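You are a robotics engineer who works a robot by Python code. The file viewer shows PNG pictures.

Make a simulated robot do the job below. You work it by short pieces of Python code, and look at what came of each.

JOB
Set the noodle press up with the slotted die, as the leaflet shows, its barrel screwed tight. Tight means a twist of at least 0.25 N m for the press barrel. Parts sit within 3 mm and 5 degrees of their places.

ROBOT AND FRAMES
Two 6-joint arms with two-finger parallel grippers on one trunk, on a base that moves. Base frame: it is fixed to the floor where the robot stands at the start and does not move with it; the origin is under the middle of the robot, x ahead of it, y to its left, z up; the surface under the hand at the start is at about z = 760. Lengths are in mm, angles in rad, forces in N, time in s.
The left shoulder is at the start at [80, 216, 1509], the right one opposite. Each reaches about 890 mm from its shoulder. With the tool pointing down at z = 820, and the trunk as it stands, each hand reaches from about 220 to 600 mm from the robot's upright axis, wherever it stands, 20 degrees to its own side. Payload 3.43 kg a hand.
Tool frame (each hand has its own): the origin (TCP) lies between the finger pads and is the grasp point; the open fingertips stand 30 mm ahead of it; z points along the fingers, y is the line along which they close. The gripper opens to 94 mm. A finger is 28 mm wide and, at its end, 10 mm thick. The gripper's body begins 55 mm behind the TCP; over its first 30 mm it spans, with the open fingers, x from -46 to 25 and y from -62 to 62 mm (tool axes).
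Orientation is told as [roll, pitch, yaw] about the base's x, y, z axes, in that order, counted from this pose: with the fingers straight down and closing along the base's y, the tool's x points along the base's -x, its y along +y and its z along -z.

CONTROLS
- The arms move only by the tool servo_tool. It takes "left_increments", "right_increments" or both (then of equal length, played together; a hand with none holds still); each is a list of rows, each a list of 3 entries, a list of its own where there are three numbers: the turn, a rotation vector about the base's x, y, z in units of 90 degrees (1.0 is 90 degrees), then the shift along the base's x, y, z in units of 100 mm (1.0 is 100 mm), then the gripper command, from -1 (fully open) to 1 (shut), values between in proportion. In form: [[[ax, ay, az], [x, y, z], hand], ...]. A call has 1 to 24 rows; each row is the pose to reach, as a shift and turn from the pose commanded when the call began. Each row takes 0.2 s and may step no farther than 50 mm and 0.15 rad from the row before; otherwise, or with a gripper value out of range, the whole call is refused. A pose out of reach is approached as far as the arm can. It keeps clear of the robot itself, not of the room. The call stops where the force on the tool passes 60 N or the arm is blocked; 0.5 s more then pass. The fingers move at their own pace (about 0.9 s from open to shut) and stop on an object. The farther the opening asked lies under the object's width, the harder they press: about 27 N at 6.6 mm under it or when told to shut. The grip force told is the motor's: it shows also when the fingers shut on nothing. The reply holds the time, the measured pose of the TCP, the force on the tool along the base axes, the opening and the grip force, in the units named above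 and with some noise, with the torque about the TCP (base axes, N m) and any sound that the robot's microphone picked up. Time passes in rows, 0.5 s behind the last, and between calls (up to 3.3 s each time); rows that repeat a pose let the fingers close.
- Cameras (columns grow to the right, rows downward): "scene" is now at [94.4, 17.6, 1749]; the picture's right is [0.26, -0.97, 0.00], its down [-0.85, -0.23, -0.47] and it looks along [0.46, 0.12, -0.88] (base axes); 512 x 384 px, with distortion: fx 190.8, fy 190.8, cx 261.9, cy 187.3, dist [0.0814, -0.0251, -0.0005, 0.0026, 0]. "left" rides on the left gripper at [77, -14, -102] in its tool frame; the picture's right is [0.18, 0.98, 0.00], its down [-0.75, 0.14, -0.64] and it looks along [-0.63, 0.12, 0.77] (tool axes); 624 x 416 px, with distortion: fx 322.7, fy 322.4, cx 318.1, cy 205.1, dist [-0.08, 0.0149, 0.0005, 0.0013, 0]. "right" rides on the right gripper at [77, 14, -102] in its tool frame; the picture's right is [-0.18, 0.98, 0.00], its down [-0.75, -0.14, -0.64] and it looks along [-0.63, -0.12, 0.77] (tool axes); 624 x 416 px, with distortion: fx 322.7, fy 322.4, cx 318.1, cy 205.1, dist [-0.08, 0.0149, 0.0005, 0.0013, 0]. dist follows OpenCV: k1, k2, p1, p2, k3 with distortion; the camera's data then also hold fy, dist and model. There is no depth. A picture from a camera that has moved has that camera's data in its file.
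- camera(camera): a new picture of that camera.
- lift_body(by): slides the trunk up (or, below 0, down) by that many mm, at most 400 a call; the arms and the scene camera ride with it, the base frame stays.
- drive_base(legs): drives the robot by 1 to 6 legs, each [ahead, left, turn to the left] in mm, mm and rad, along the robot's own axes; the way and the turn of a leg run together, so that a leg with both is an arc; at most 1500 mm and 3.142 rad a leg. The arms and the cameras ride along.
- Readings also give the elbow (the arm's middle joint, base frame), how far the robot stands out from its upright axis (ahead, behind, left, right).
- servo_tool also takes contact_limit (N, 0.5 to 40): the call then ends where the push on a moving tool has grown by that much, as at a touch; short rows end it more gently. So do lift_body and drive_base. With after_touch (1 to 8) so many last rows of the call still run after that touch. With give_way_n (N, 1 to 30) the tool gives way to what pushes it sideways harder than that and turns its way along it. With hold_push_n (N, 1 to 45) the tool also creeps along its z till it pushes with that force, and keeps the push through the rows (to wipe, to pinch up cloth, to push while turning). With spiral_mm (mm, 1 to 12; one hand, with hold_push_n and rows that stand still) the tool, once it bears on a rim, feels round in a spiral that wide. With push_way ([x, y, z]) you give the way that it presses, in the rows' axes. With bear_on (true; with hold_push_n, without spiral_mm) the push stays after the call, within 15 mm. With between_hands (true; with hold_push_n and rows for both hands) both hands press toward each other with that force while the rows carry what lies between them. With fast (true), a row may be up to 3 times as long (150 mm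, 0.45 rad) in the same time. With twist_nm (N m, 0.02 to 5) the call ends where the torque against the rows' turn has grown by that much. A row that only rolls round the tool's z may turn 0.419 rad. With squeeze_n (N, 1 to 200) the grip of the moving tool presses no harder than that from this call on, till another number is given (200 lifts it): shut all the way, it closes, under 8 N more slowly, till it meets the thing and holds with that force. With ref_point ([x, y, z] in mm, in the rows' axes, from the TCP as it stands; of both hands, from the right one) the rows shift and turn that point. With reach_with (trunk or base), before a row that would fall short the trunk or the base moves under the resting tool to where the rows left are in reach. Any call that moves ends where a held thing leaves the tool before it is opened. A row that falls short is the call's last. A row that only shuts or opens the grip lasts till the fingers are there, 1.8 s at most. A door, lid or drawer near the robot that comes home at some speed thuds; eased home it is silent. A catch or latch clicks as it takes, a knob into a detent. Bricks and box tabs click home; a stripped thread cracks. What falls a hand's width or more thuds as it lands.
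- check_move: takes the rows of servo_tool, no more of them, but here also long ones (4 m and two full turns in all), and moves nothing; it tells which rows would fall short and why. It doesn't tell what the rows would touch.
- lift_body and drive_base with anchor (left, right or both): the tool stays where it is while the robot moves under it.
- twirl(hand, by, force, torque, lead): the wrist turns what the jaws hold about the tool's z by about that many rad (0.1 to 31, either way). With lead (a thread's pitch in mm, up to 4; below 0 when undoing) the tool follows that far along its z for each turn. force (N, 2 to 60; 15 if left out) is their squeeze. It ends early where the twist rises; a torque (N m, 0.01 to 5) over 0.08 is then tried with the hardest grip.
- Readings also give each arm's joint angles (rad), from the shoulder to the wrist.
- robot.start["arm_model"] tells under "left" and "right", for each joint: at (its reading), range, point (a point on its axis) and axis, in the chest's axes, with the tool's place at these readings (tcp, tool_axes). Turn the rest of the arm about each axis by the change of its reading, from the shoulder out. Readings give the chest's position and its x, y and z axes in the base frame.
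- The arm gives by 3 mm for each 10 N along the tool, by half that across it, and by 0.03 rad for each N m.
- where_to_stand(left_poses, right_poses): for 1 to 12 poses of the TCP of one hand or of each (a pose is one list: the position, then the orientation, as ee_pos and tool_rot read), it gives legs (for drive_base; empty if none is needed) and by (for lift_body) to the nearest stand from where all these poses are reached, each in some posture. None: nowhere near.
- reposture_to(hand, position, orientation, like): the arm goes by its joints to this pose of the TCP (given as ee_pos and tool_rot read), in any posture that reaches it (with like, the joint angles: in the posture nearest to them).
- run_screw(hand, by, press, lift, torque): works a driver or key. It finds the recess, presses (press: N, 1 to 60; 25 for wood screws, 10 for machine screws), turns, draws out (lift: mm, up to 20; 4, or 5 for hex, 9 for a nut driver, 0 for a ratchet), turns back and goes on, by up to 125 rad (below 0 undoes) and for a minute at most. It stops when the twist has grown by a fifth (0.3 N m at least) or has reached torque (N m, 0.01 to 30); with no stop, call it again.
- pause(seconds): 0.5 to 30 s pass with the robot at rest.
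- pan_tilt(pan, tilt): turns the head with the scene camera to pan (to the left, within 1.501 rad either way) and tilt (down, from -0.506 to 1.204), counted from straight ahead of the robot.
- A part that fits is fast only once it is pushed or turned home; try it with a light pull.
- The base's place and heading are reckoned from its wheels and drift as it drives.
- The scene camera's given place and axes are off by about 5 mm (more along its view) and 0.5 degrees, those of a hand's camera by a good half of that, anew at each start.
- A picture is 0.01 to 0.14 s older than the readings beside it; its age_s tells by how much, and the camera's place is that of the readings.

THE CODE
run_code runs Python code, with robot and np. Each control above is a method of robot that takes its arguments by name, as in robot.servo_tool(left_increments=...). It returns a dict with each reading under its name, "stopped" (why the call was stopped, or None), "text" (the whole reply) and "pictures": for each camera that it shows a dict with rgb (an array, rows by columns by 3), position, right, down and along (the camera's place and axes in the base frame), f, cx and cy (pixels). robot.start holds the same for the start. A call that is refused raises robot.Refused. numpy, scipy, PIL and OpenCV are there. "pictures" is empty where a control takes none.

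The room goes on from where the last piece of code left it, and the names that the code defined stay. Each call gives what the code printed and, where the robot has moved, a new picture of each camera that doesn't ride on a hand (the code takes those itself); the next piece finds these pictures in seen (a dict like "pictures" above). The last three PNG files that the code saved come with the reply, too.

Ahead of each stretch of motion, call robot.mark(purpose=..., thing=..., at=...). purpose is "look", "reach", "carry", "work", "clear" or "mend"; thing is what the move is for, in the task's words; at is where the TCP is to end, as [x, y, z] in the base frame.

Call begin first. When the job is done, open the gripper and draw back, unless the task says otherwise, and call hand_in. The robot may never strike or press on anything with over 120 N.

Request:
begin()

```text
The code runs in /workdir/runs/start0.
t: 0.0
left_ee_pos: [416.5, 495.9, 1058.6]
left_tool_rot: [0.0, -0.001, 0.001]
left_contact_force: [-0.1, 0.9, -0.1]
left_ft_torque: [-0.01, 0.0, 0.03]
left_width: 94.3
left_grip_force: 0.0
left_joint angles: [0.693, 0.267, 0.0, 1.721, 0.0, -1.988, -0.693]
left_elbow: [181.4, 298.7, 1169.2]
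right_ee_pos: [460.0, -22.1, 1058.9]
right_tool_rot: [-0.001, 0.0, -0.002]
right_contact_force: [-0.4, 0.8, -0.4]
right_ft_torque: [-0.04, 0.04, 0.04]
right_width: 94.2
right_grip_force: 0.0
right_joint angles: [-0.469, 0.241, 0.0, 1.759, 0.0, -1.998, 0.469]
right_elbow: [189.6, -161.3, 1162.7]
trunk travel left (down, up): [-840.0, 0.0]
robot x, y, heading: [-3.8, 1.2, 0.002]
stands out: [513.0, 332.0, 557.0, 309.0]
chest position: [1.6, -0.2, 1507.6]
chest axes: [[1.0, 0.0, -0.0002], [0.0, 1.0, -0.0001], [0.0002, 0.0001, 1.0]]
head pan, tilt: [0.265, 1.077]
at 0 s; pictures: scene
```

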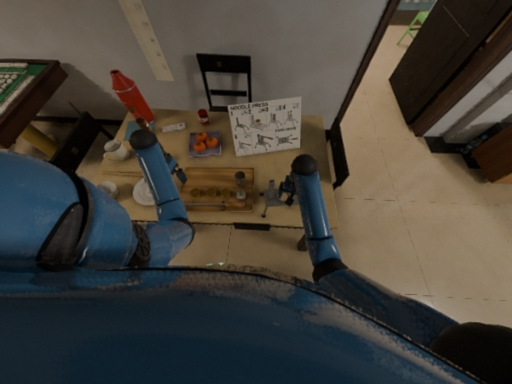

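```python
from PIL import Image
import cv2, json
print(robot.start.keys())
def save(p,name,scale=1,crop=None):
    im=Image.fromarray(p['rgb'])
    if crop: im=im.crop(crop)
    if scale!=1: im=im.resize((int(im.width*scale),int(im.height*scale)),Image.LANCZOS)
    im.save(name)
P={}
for c in ['scene','left','right']:
    r=robot.camera(camera=c)
    p=r['pictures'][c]; P[c]=p
    print(c,{k:v for k,v in p.items() if k!='rgb'})
save(P['scene'],'s.png',5,(90,60,350,240))
save(P['left'],'l.png',2)
save(P['right'],'r.png',2)
print(robot.start['arm_model'])
```

```text
dict_keys(['stopped', 'text', 't', 'left_ee_pos', 'left_tool_rot', 'left_contact_force', 'left_ft_torque', 'left_width', 'left_grip_force', 'left_joint angles', 'left_elbow', 'right_ee_pos', 'right_tool_rot', 'right_contact_force', 'right_ft_torque', 'right_width', 'right_grip_force', 'right_joint angles', 'right_elbow', 'trunk travel left (down, up)', 'robot x, y, heading', 'stands out', 'chest position', 'chest axes', 'head pan, tilt', 'pictures', 'arm_model'])
scene {'position': array([  94.4,   17.6, 1749. ]), 'right': array([ 0.262 , -0.9651,  0.    ]), 'down': array([-0.85  , -0.2307, -0.4736]), 'along': array([ 0.457 ,  0.124 , -0.8808]), 'f': 190.8, 'cx': 261.9, 'cy': 187.3, 'fy': 190.8, 'dist': array([ 0.0814, -0.0251, -0.0005,  0.0026,  0.    ]), 'model': 'radial', 'age_s': 0.045}
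left {'position': array([ 340.1,  481.6, 1158.2]), 'right': array([-0.1835,  0.983 , -0.0013]), 'down': array([0.7533, 0.1415, 0.6422]), 'along': array([ 0.6316,  0.1168, -0.7665]), 'f': 322.7, 'cx': 318.1, 'cy': 205.1, 'fy': 322.4, 'dist': array([-0.08  ,  0.0149,  0.0005,  0.0013,  0.    ]), 'model': 'radial', 'age_s': 0.037}
right {'position': array([ 384.3,   -7.6, 1159.3]), 'right': array([ 1.846e-01,  9.828e-01, -3.000e-04]), 'down': array([ 0.7549, -0.1416,  0.6404]), 'along': array([ 0.6293, -0.1185, -0.7681]), 'f': 322.7, 'cx': 318.1, 'cy': 205.1, 'fy': 322.4, 'dist': array([-0.08  ,  0.0149,  0.0005,  0.0013,  0.    ]), 'model': 'radial', 'age_s': 0.024}
{'left': {'at': [0.69359, 0.26669, 0.0, 1.72177, 0.0, -1.98828, -0.69359], 'range': [[-1.8675, 1.8675], [-1.15192, 2.16421], [0.0, 0.0], [0.03491, 2.56563], [-2.86234, 2.86234], [-2.00713, 2.00713], [-3.00197, 3.00197]], 'point': [[79.7, 215.5, 102.1], [79.7, 215.5, 0.2], [101.7, 233.8, -104.6], [180.6, 299.4, -339.6], [263.6, 368.4, -332.2], [415.4, 494.6, -244.6], [415.4, 494.6, -314.6]], 'axis': [[-0.0002, -0.0001, 1.0], [0.6393, -0.7689, 0.0001], [0.0, 0.0, 0.0], [0.6393, -0.7689, 0.0001], [-0.7028, -0.5843, -0.4057], [0.6393, -0.7689, 0.0], [-0.0002, -0.0001, 1.0]], 'slides': [False, False, False, False, False, False, False], 'tcp': [415.4, 494.6, -449.6], 'tool_axes': [[-1.0, 0.0, -0.0002], [0.0, 1.0, 0.0001], [0.0002, 0.0001, -1.0]]}, 'right': {'at': [-0.47019, 0.24033, 0.0, 1.75877, 0.0, -1.9991, 0.47019], 'range': [[-1.8675, 1.8675], [-1.15192, 2.16421], [0.0, 0.0], [0.03491, 2.56563], [-2.86234, 2.86234], [-2.00713, 2.00713], [-3.00197, 3.00197]], 'point': [[79.7, -215.8, 102.1], [79.7, -215.8, 0.2], [102.8, -204.0, -105.4], [188.7, -160.4, -343.0], [284.8, -111.5, -334.4], [459.9, -22.5, -244.6], [459.9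, -22.5, -314.6]], 'axis': [[0.0002, 0.0001, -1.0], [0.4531, -0.8915, 0.0], [0.0, 0.0, 0.0], [0.4531, -0.8915, 0.0], [0.8108, 0.4121, 0.4157], [0.4531, -0.8915, 0.0001], [0.0003, 0.0001, -1.0]], 'slides': [False, False, False, False, False, False, False], 'tcp': [460.0, -22.5, -449.6], 'tool_axes': [[-1.0, 0.0, -0.0003], [0.0, 1.0, 0.0001], [0.0003, 0.0001, -1.0]]}}
at 0 s; pictures: s.png, l.png, r.png
```

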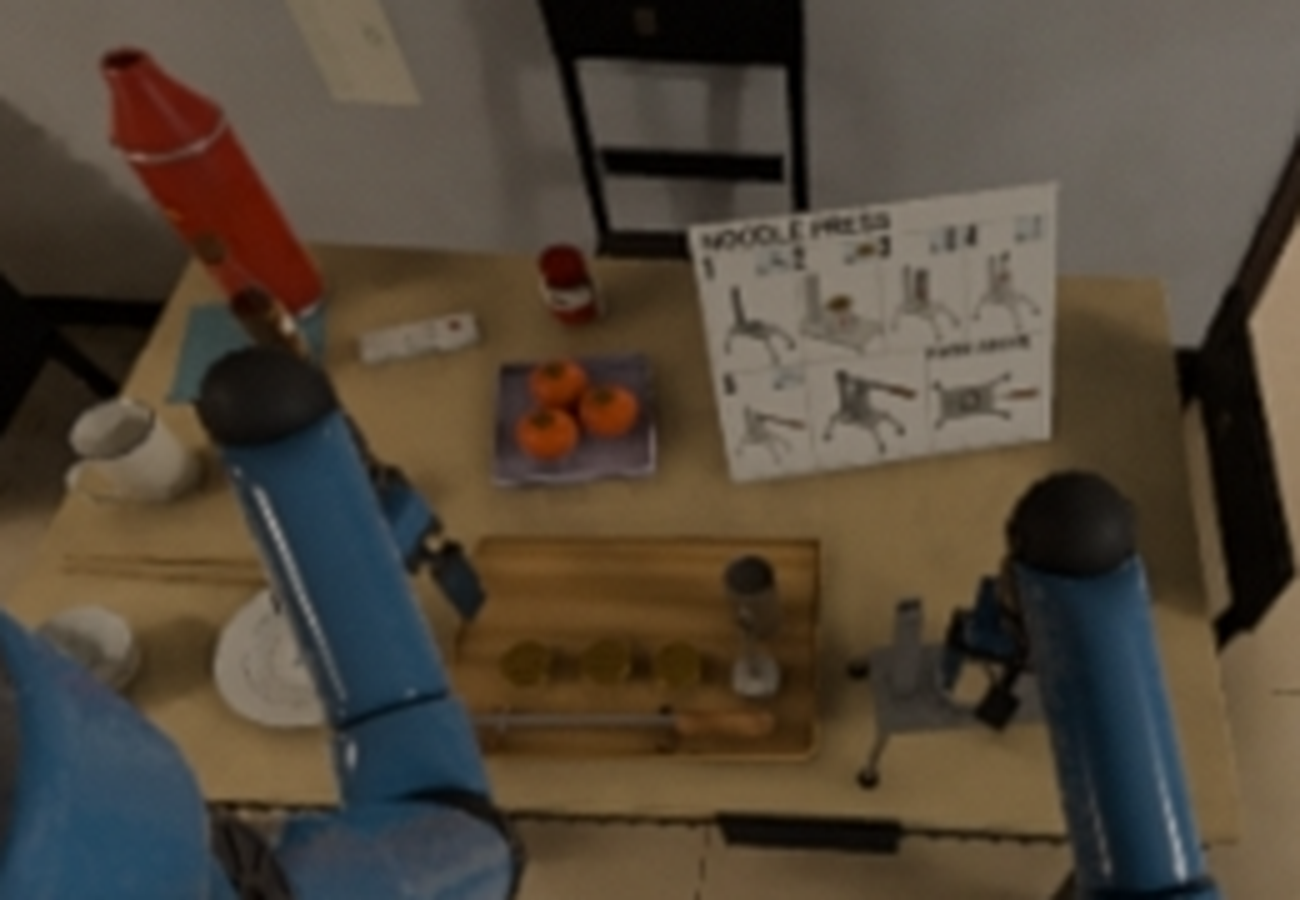

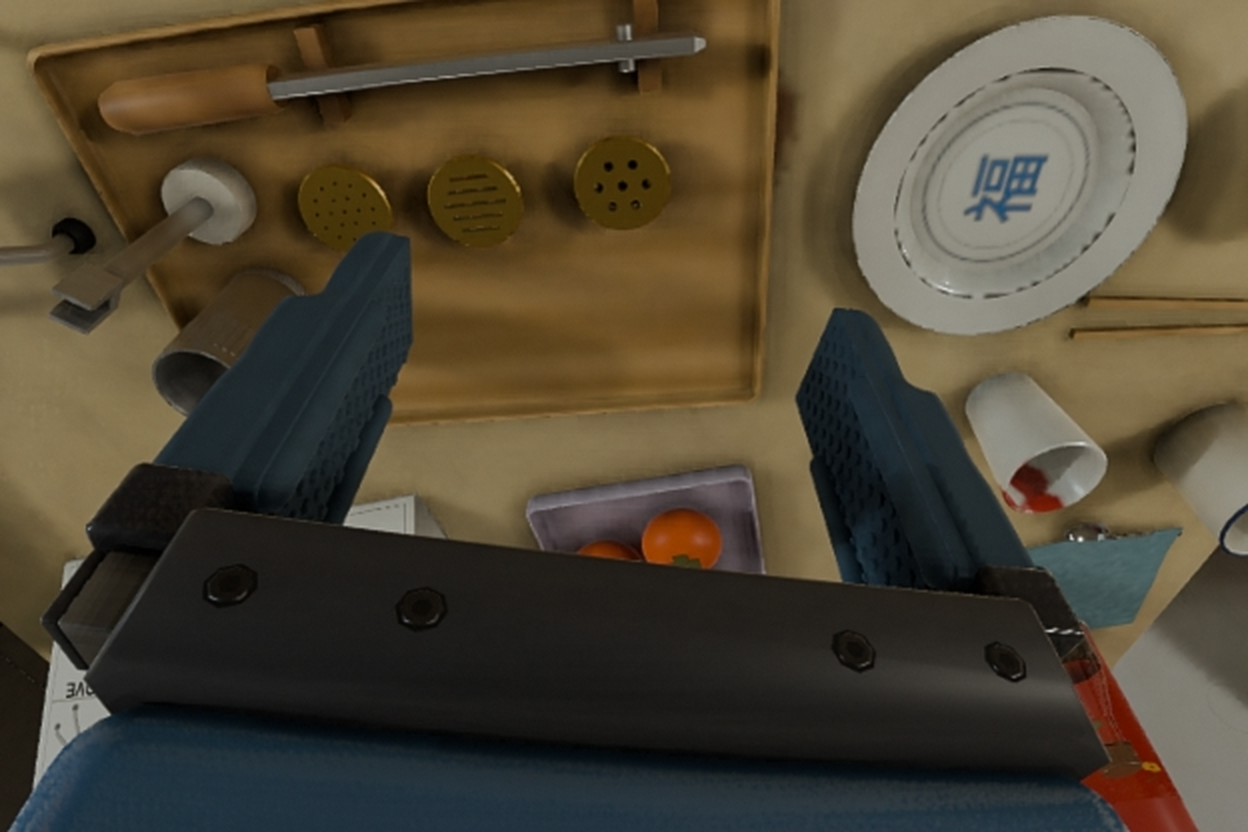

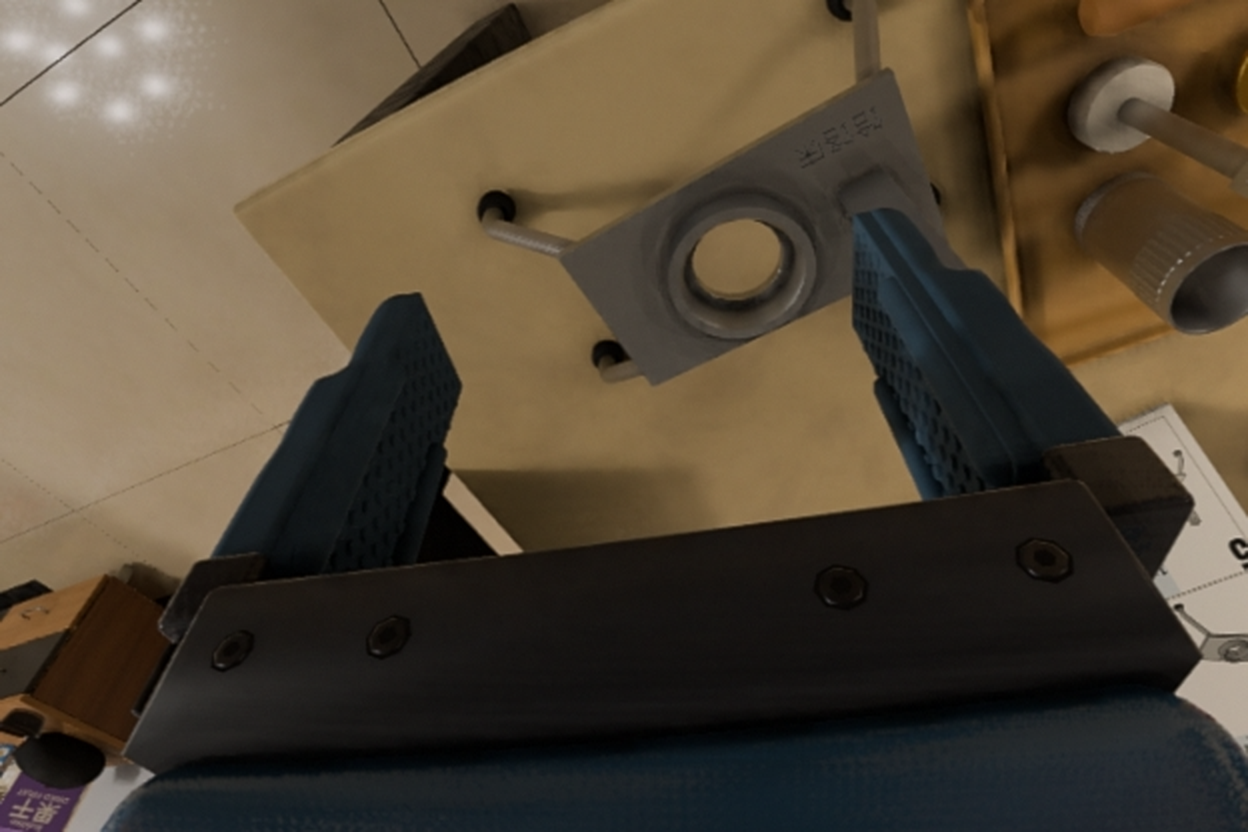

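```python
def avg(c,n=8):
    ps=[robot.camera(camera=c)['pictures'][c] for i in range(n)]
    p=dict(ps[-1]); p['rgbf']=np.mean([q['rgb'].astype(float) for q in ps],0); p['rgb']=p['rgbf'].round().astype(np.uint8)
    return p
S0=avg('scene',12)
def enh(p,name,scale,crop=None,gain=1.0,gamma=1.0,rot=0):
    a=p.get('rgbf',p['rgb']).astype(np.float32)
    if crop: a=a[crop[1]:crop[3],crop[0]:crop[2]]
    a=cv2.resize(a,None,fx=scale,fy=scale,interpolation=cv2.INTER_CUBIC)
    a=np.clip(a*gain/255,0,1)**gamma*255
    im=Image.fromarray(a.astype(np.uint8))
    if rot: im=im.rotate(rot,expand=True)
    im.save(name)
enh(S0,'s.png',14,(220,90,310,165),1.7)
enh(S0,'s2.png',9,(160,150,330,230),1.9)
```

```text
at 0 s; pictures: s.png, s2.png
```

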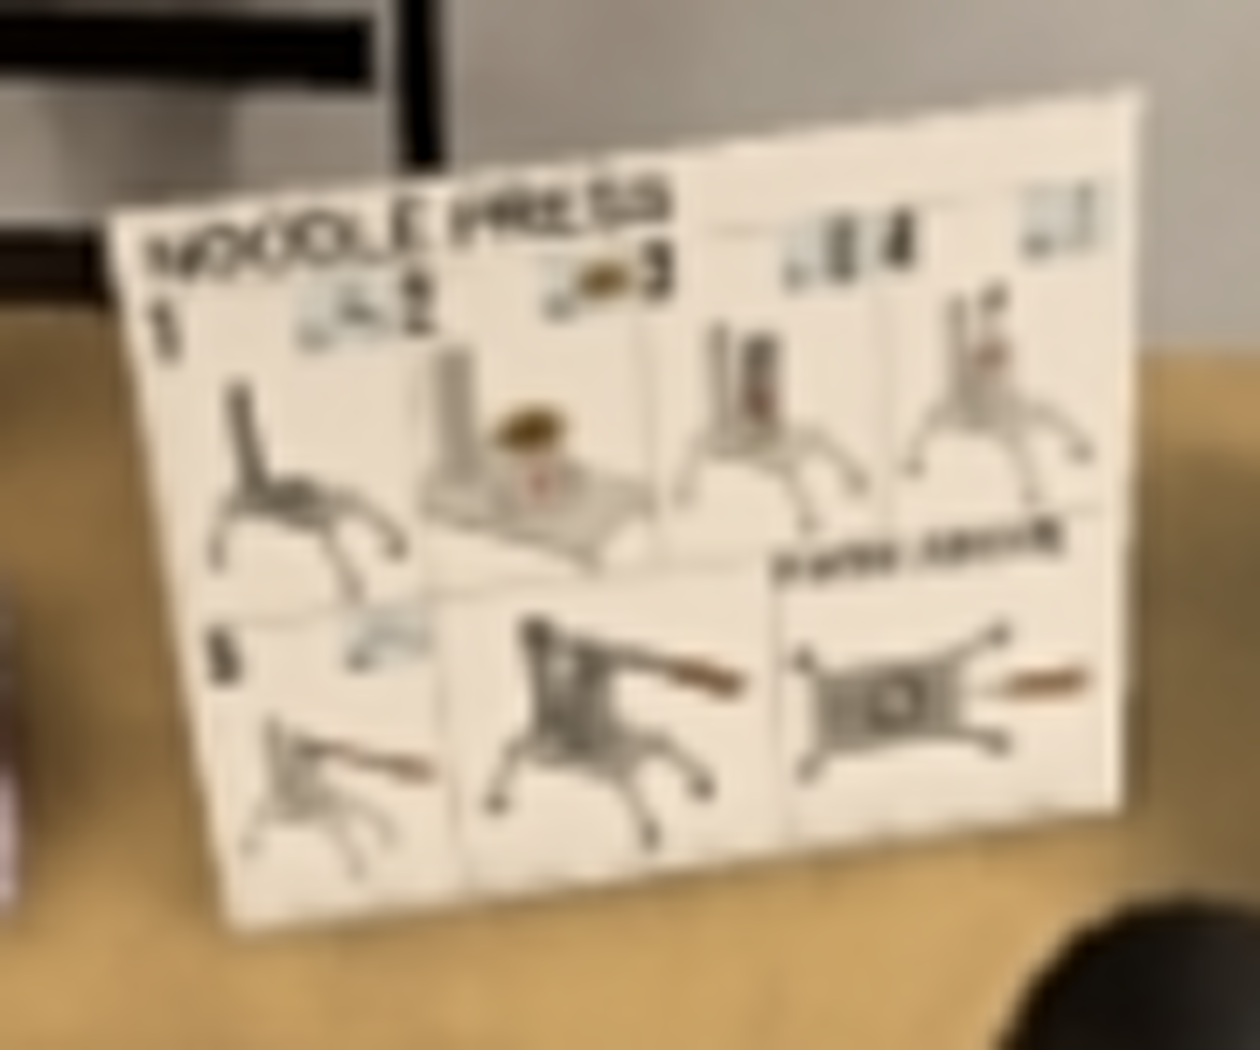

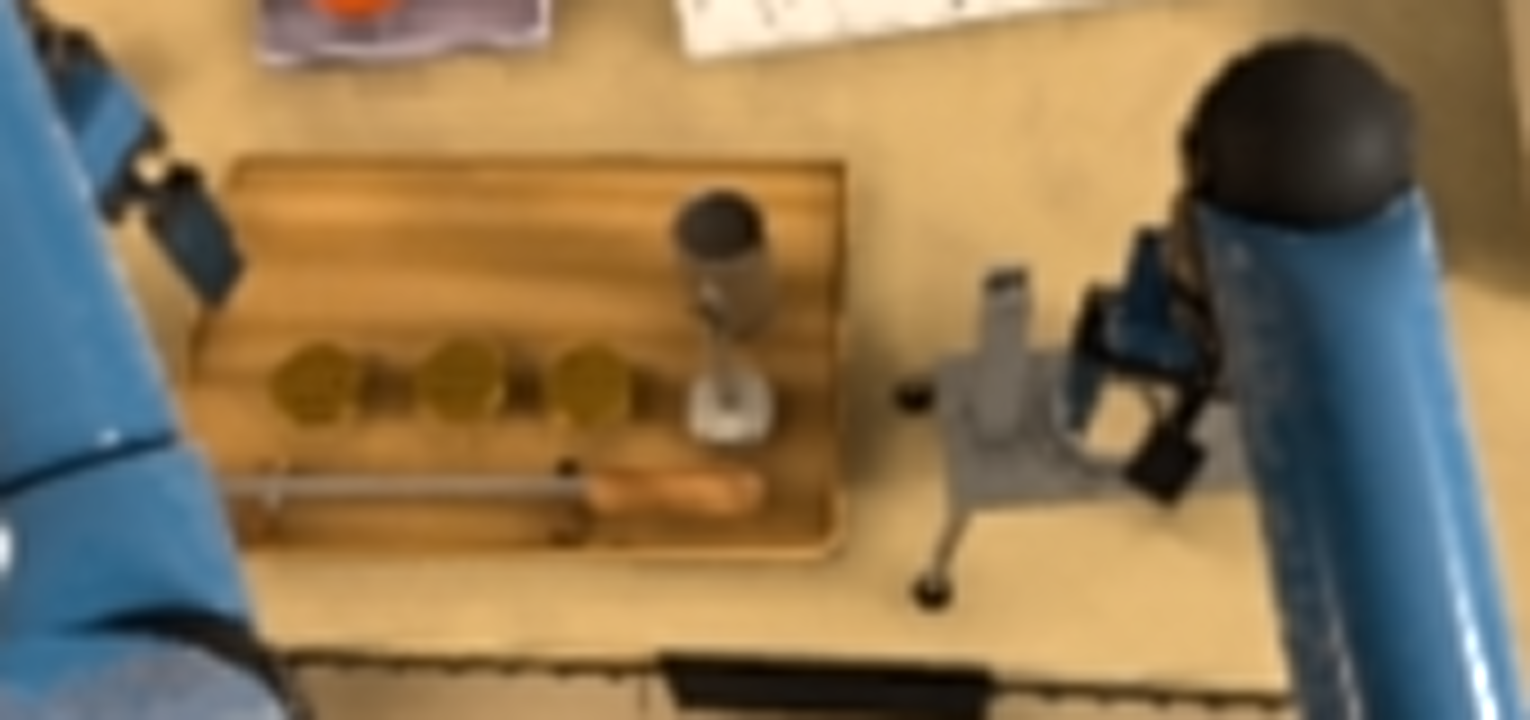

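```python
from scipy.spatial.transform import Rotation as Rot
from scipy.optimize import least_squares
np.set_printoptions(precision=3,suppress=True,linewidth=160)
def Kd(p): return np.array([[p['f'],0,p['cx']],[0,p['fy'],p['cy']],[0,0,1.]]),np.array(p['dist'],float)
def Rc(p):
    M=np.array([p['right'],p['down'],p['along']],float).T
    U,_,Vt=np.linalg.svd(M); return U@Vt
def ray(p,u,v):
    K,d=Kd(p)
    x=cv2.undistortPointsIter(np.array([[[u,v]]],float),K,d,None,None,(cv2.TERM_CRITERIA_COUNT|cv2.TERM_CRITERIA_EPS,50,1e-9))[0,0]
    w=Rc(p)@np.array([x[0],x[1],1.]); return np.array(p['position'],float),w/np.linalg.norm(w)
def onz(p,u,v,z):
    o,w=ray(p,u,v); return o+w*(z-o[2])/w[2]
def proj(p,X):
    X=np.atleast_2d(np.array(X,float)); K,d=Kd(p)
    Xc=(X-p['position'])@Rc(p)
    return cv2.projectPoints(Xc,np.zeros(3),np.zeros(3),K,d)[0][:,0]
def tri(obs):
    A=np.zeros((3,3));b=np.zeros(3);rs=[]
    for p,u,v in obs:
        o,w=ray(p,u,v); M=np.eye(3)-np.outer(w,w); A+=M;b+=M@o; rs.append((o,w))
    X=np.linalg.solve(A,b)
    return X,[round(float(np.linalg.norm(np.cross(X-o,w))),1) for o,w in rs]
L0=avg('left',8); R0=avg('right',8)
def sc(u,v): return (160+(u+.5)/9-.5,150+(v+.5)/9-.5)
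def h2(u,v): return ((u+.5)/2-.5,(v+.5)/2-.5)
print('die hole7',tri([(S0,*sc(315,385)),(L0,*h2(622,185))]))
print('die slot',tri([(S0,*sc(460,381)),(L0,*h2(475,200))]))
print('die fine',tri([(S0,*sc(590,385)),(L0,*h2(345,207))]))
print('barrel top',tri([(S0,*sc(720,228)),(L0,*h2(196,385)),(R0,*h2(1215,287))]))
print('piston base',tri([(S0,*sc(730,400)),(L0,*h2(203,207)),(R0,*h2(1130,110))]))
print('lever handle end',tri([(S0,*sc(765,490)),(L0,*h2(100,108))]))
print('lever pin',tri([(S0,*sc(275,485)),(L0,*h2(626,48))]))
print('foot',tri([(S0,*sc(930,590)),(R0,*h2(843,5))]))
print('foot',tri([(S0,*sc(912,397)),(R0,*h2(930,195)),(L0,*h2(73,237))]))
print('plate corner',tri([(S0,*sc(950,510)),(R0,*h2(890,70))]))
print('ring',tri([(S0,*sc(1120,420)),(R0,*h2(738,262))]))
for uv in [(237,156),(300,148),(301,97),(228,105)]:
    print(uv,onz(S0,*uv,760),onz(S0,*uv,950))
enh(L0,'l.png',4,(0,0,400,220),1.5)
enh(R0,'r.png',4,(220,0,624,220),1.5)
```

```text
die hole7 (array([461.209, 496.965, 812.673]), [6.9, 6.9])
die slot (array([487.98 , 416.957, 806.023]), [5.7, 5.7])
die fine (array([507.483, 340.904, 801.394]), [5.1, 5.1])
barrel top (array([596.782, 272.766, 870.182]), [6.9, 6.7, 6.1])
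piston base (array([524.01 , 251.555, 791.292]), [6.4, 7.1, 4.8])
lever handle end (array([467.512, 213.742, 806.689]), [6.0, 6.0])
lever pin (array([393.985, 488.853, 813.207]), [6.8, 6.8])
foot (array([461.607, 110.048, 701.823]), [2.5, 2.5])
foot (array([564.39 , 146.617, 776.741]), [6.7, 4.6, 9.1])
plate corner (array([474.707, 103.192, 813.069]), [0.2, 0.2])
ring (array([550.54 ,  18.043, 836.632]), [3.7, 3.7])
(237, 156) [786.192 371.489 760.   ] [653.29  303.502 950.   ]
(300, 148) [955.499  -7.447 760.   ] [790.071  -2.635 950.   ]
(301, 97) [1445.757   74.216  760.   ] [1186.143   63.339  950.   ]
(228, 105) [1217.703  587.078  760.   ] [1001.902  477.674  950.   ]
at 0 s; pictures: l.png, r.png
```

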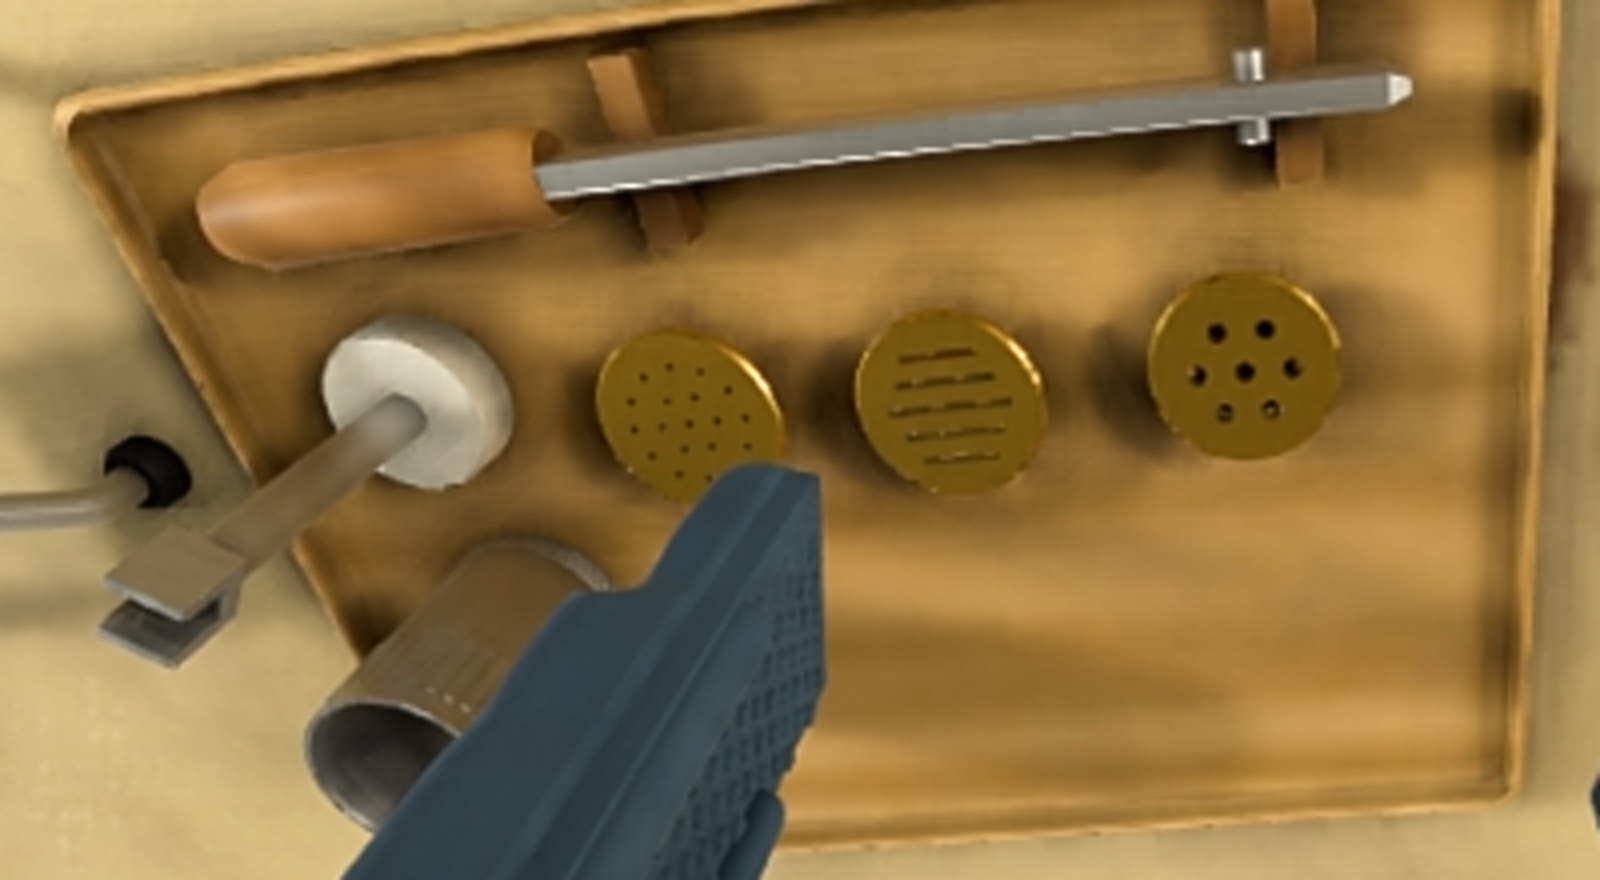

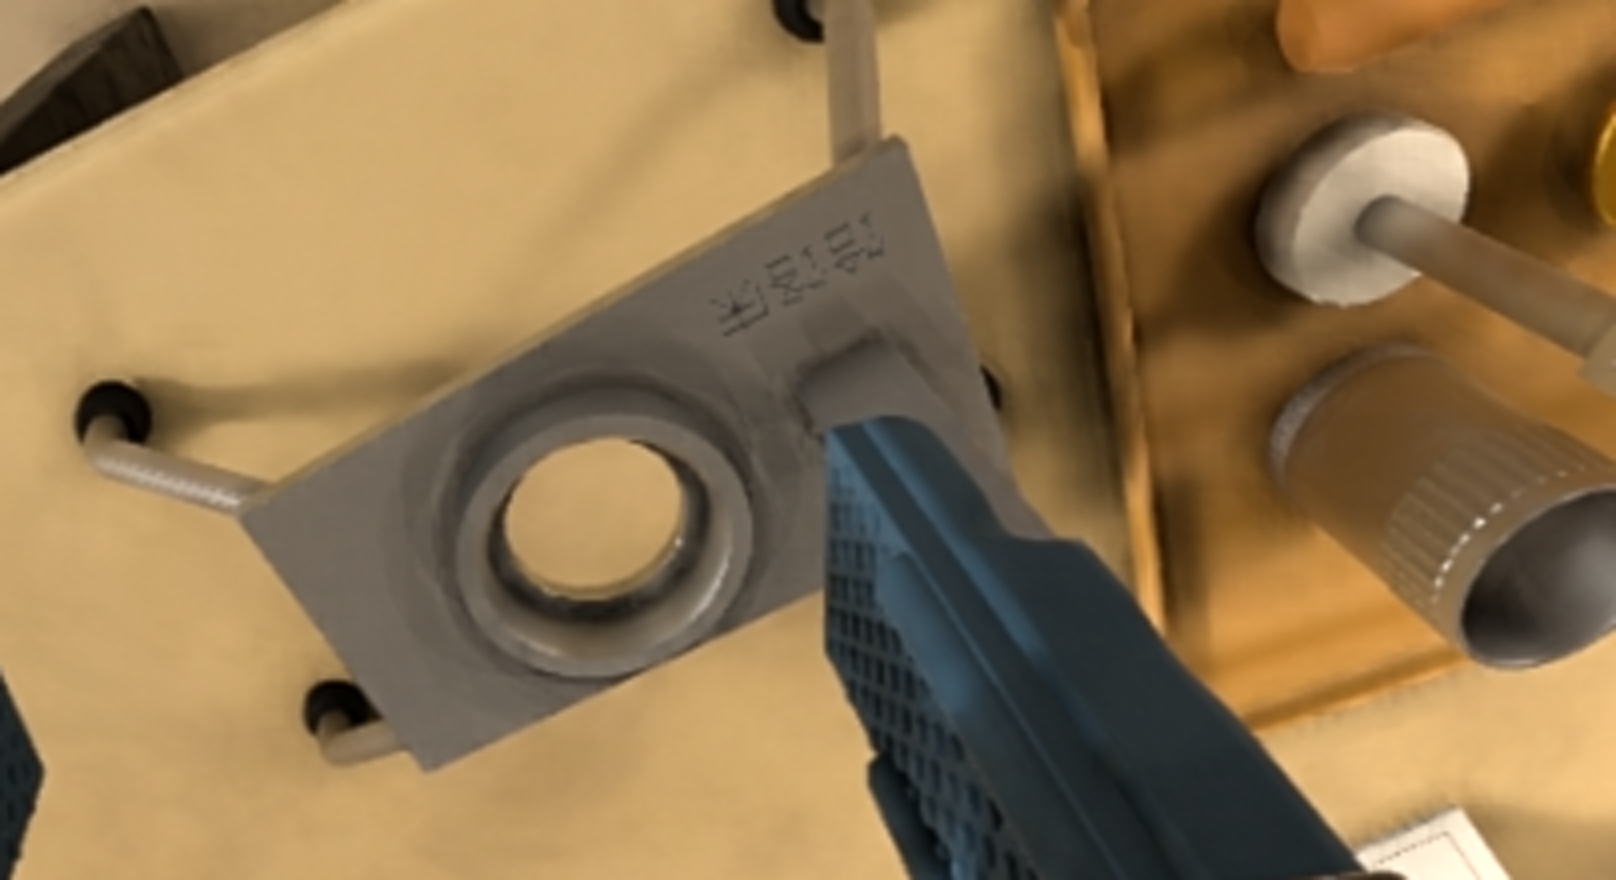

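```python
Rb=np.diag([-1.,1,-1])
def rpy2R(r): return Rot.from_euler('xyz',r).as_matrix()@Rb
def R2rpy(R): return Rot.from_matrix(R@Rb.T).as_euler('xyz')
ST={'r':robot.start}
def upd(r):
    if 'left_ee_pos' in r: ST['r']=r
    return r
def pose(h): r=ST['r']; return np.array(r[h+'_ee_pos'],float),rpy2R(r[h+'_tool_rot'])
GR={'left':-1.0,'right':-1.0}
def g_of(w): return float(np.clip(1-2*w/94.3,-1,1))
def show(r,hs=('left','right')):
    print('t',r.get('t'),'stopped',r['stopped'])
    for h in hs:
        print(h,np.array(r[h+'_ee_pos']),np.array(r[h+'_tool_rot']),'F',np.array(r[h+'_contact_force']),'T',np.array(r[h+'_ft_torque']),'w',r[h+'_width'],'g',r[h+'_grip_force'],'q',np.array(r[h+'_joint angles']))
from scipy.spatial.transform import Slerp
from scipy.interpolate import PchipInterpolator
def path(h,wps,step=35.,rstep=0.11,n=None,ease=True):
    """wps: list of (pos,R,grip); smooth rows through them"""
    p0,R0_=pose(h)
    ps=[p0]+[np.array(w[0],float) for w in wps]; Rs=[R0_]+[w[1] for w in wps]
    gs=[GR[h]]+[w[2] for w in wps]
    rv=[Rot.from_matrix(R@R0_.T).as_rotvec() for R in Rs]
    c=[0]
    for i in range(1,len(ps)):
        c.append(c[-1]+max(np.linalg.norm(ps[i]-ps[i-1])/step,np.linalg.norm(Rot.from_matrix(Rs[i]@Rs[i-1].T).as_rotvec())/rstep,1e-3))
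    c=np.array(c)
    Y=np.hstack([np.array(rv),np.array(ps)-p0,np.array(gs)[:,None]])
    f=PchipInterpolator(c,Y)
    N=n or max(1,int(np.ceil(c[-1]))+(1 if ease and c[-1]>2 else 0))
    while True:
        u=np.arange(1,N+1)/N
        if ease and N>3: u=0.55*u+0.45*(u*u*(3-2*u))
        y=f(u*c[-1]); yy=np.vstack([np.zeros(7),y])
        dr=max(np.linalg.norm((Rot.from_rotvec(yy[i+1,:3])*Rot.from_rotvec(yy[i,:3]).inv()).as_rotvec()) for i in range(N))
        dp=np.linalg.norm(np.diff(yy[:,3:6],axis=0),axis=1).max()
        if dp<49 and dr<0.147: break
        N+=1
    return [[(a[:3]/(np.pi/2)).tolist(),(a[3:6]/100).tolist(),float(np.clip(a[6],-1,1))] for a in y]
def go(h,wps,check=False,step=35.,rstep=0.11,n=None,ease=True,hold=0,**kw):
    rows=path(h,wps,step,rstep,n,ease)
    rows+= [rows[-1]]*hold
    if check:
        r=robot.check_move(**{h+'_increments':rows}); print(len(rows),r['text']); return r
    r=upd(robot.servo_tool(**{h+'_increments':rows},**kw)); GR[h]=rows[-1][2]
    show(r,(h,)); return r
CAM={'left':(np.array([77,-14,-102.]),),'right':(np.array([77,14,-102.]),)}
for h,p in (('left',L0),('right',R0)):
    t,R=pose(h); CAM[h]=(R.T@(p['position']-t),R.T@Rc(p),p)
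    print(CAM[h][:2])
def vcam(h,t,R):
    c,M,p=CAM[h]; q={k:p[k] for k in ('f','fy','cx','cy','dist')}
    q['position']=t+R@c; W=R@M; q['right'],q['down'],q['along']=W.T; return q
b=onz(R0,220+860/4,400/4,835); print('post base',b)
for z in (940,960,980,1000): print(onz(S0,*sc(1005,280),z))
leaf=np.array([[786,371,760],[955,-7,760],[1103,59,1011],[934,437,1011.]])
for t,rp in [((660,80,1090),(0,-0.55,0.6)),((680,100,1080),(0,-0.6,0.55))]:
    print(proj(vcam('right',np.array(t,float),rpy2R(rp)),leaf))
    go('right',[((560,10,1085),rpy2R((0,-0.3,0.3)),-1),(t,rpy2R(rp),-1)],check=True)
```

```text
(array([ 76.315, -14.224, -99.676]), array([[ 0.183, -0.754, -0.631],
       [ 0.983,  0.141,  0.116],
       [ 0.001, -0.642,  0.767]]))
(array([  75.729,   14.248, -100.414]), array([[-0.183, -0.755, -0.63 ],
       [ 0.983, -0.141, -0.116],
       [-0.001, -0.64 ,  0.768]]))
post base [531.965  88.563 835.   ]
[561.789  97.103 940.   ]
[550.235  95.137 960.   ]
[538.68   93.172 980.   ]
[ 527.125   91.206 1000.   ]
[[436.185  33.578]
 [153.666  50.621]
 [185.149 246.771]
 [434.875 224.825]]
9 every row is in reach
[[447.552   1.656]
 [141.584  33.597]
 [185.607 239.399]
 [447.498 211.52 ]]
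10 every row is in reach
at 0 s; pictures: scene
```

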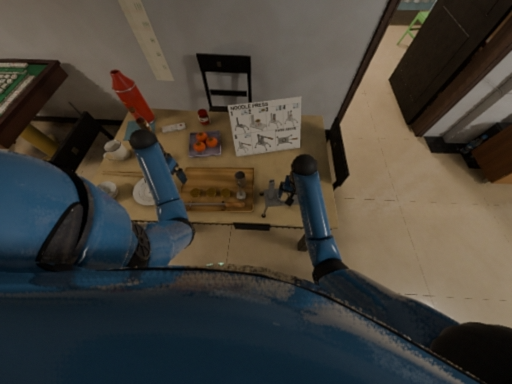

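```python
robot.mark(purpose='look',thing='leaflet',at=[675,90,1085])
go('right',[((560,10,1085),rpy2R((0,-0.3,0.28)),-1),((675,90,1085),rpy2R((0,-0.6,0.55)),-1)])
R1=avg('right',10)
enh(R1,'r.png',4.5,(120,0,470,260),1.3,rot=180)
S1=avg('scene',10)
enh(S1,'s2.png',9,(160,150,330,230),1.9)
```

```text
t 2.4 stopped None
right [ 675.7   88.4 1083.9] [-0.001 -0.598  0.553] F [ 1.1 -0.6 -0.1] T [ 0.   -0.03  0.02] w 94.2 g 0.1 q [-0.457  0.6    0.     1.161  0.056 -1.166 -0.099]
at 2 s; pictures: scene, r.png, s2.png
```

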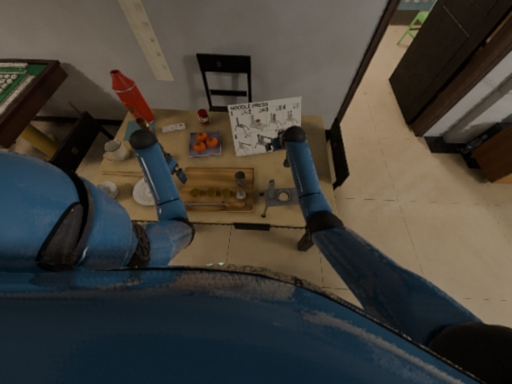

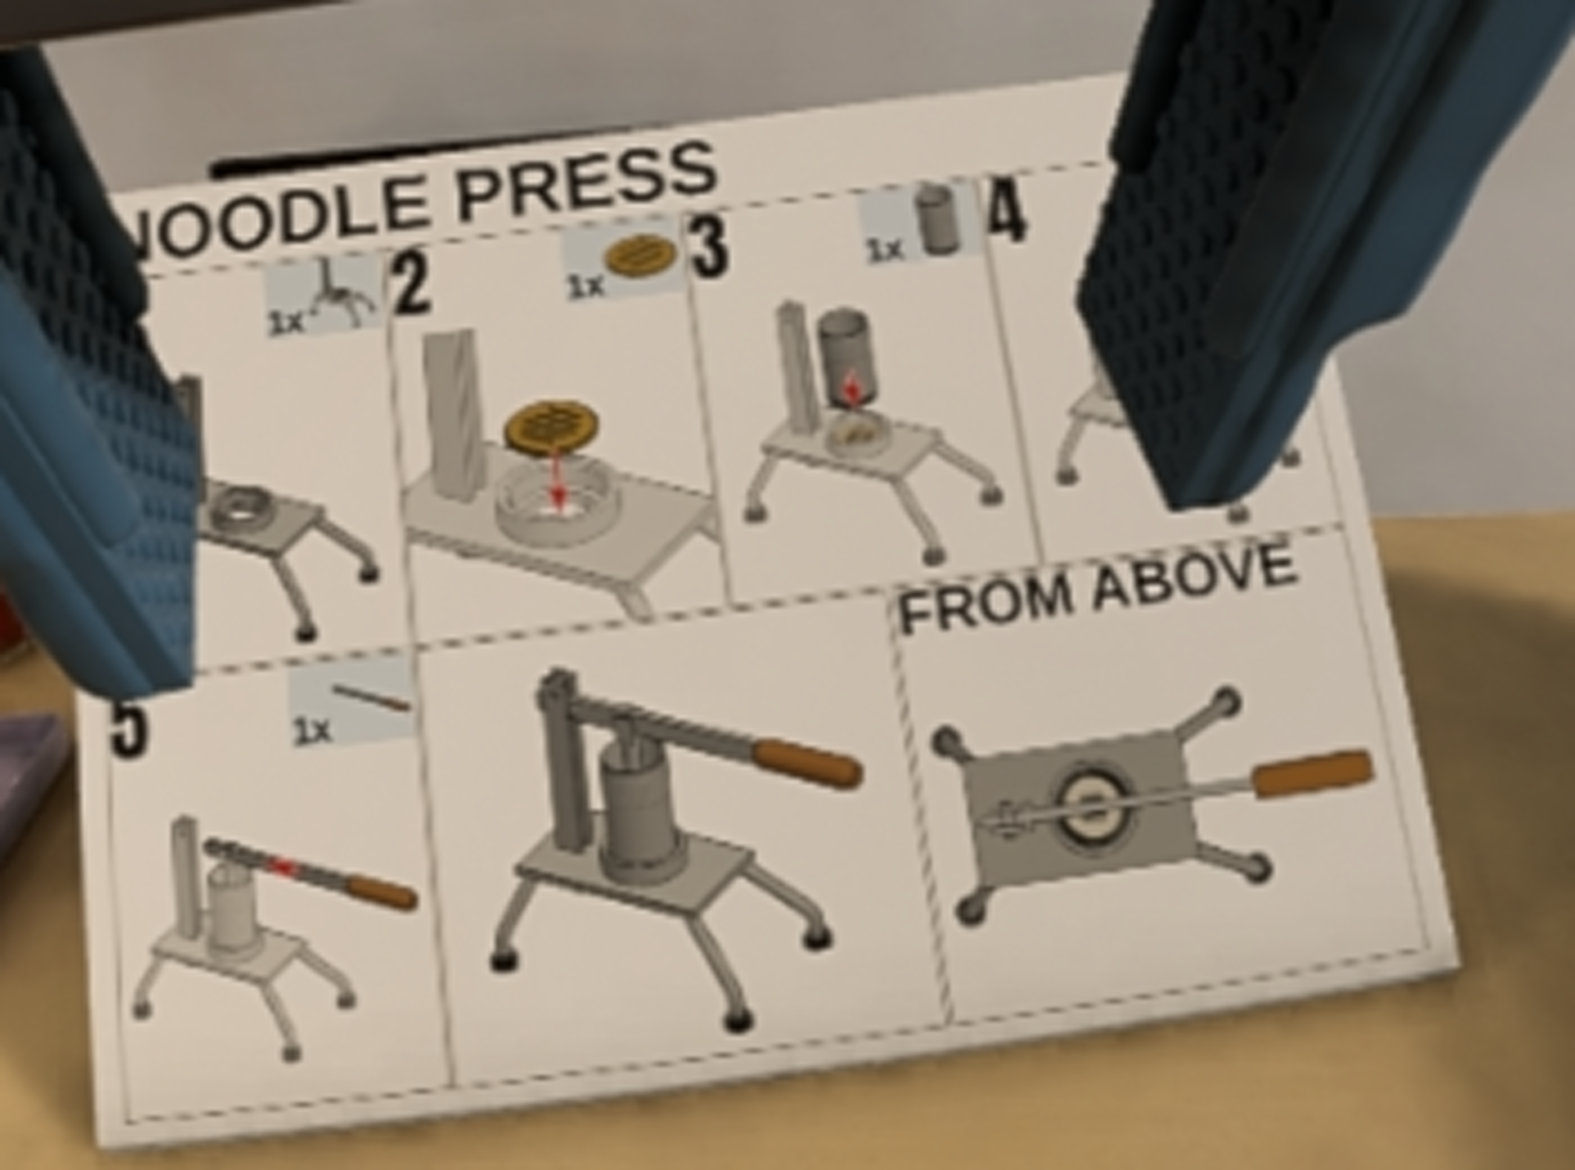

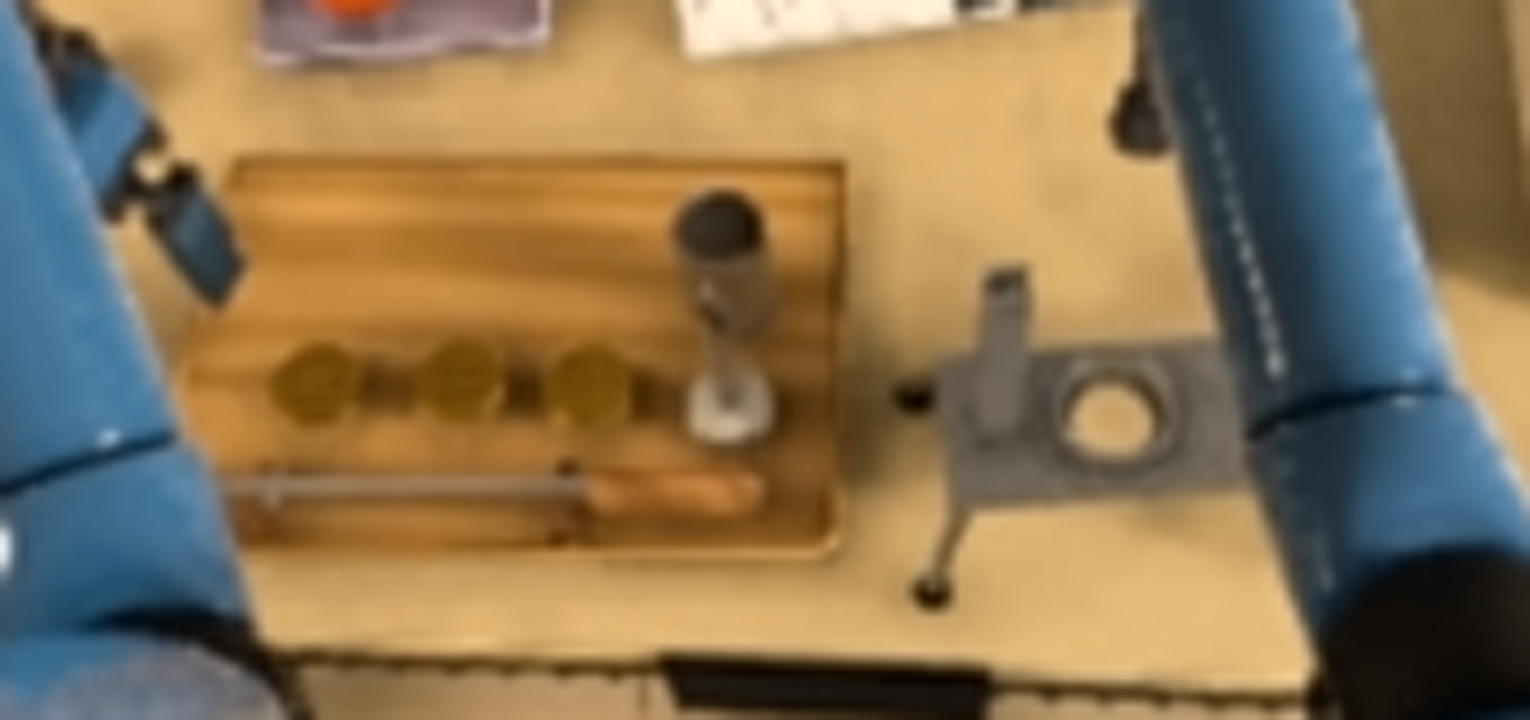

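```python
R1=avg('right',30)
def sharp(p,s=1.0,k=1.0):
    a=p['rgbf'].astype(np.float32); q=dict(p); q['rgbf']=a+k*(a-cv2.GaussianBlur(a,(0,0),s)); return q
enh(sharp(R1),'a.png',11,(270,20,400,120),1.3,rot=180)
enh(sharp(R1),'b.png',11,(370,15,460,120),1.3,rot=180)
enh(sharp(R1),'c.png',12,(160,45,275,115),1.3,rot=180)
```

```text
at 2 s; pictures: a.png, b.png, c.png
```

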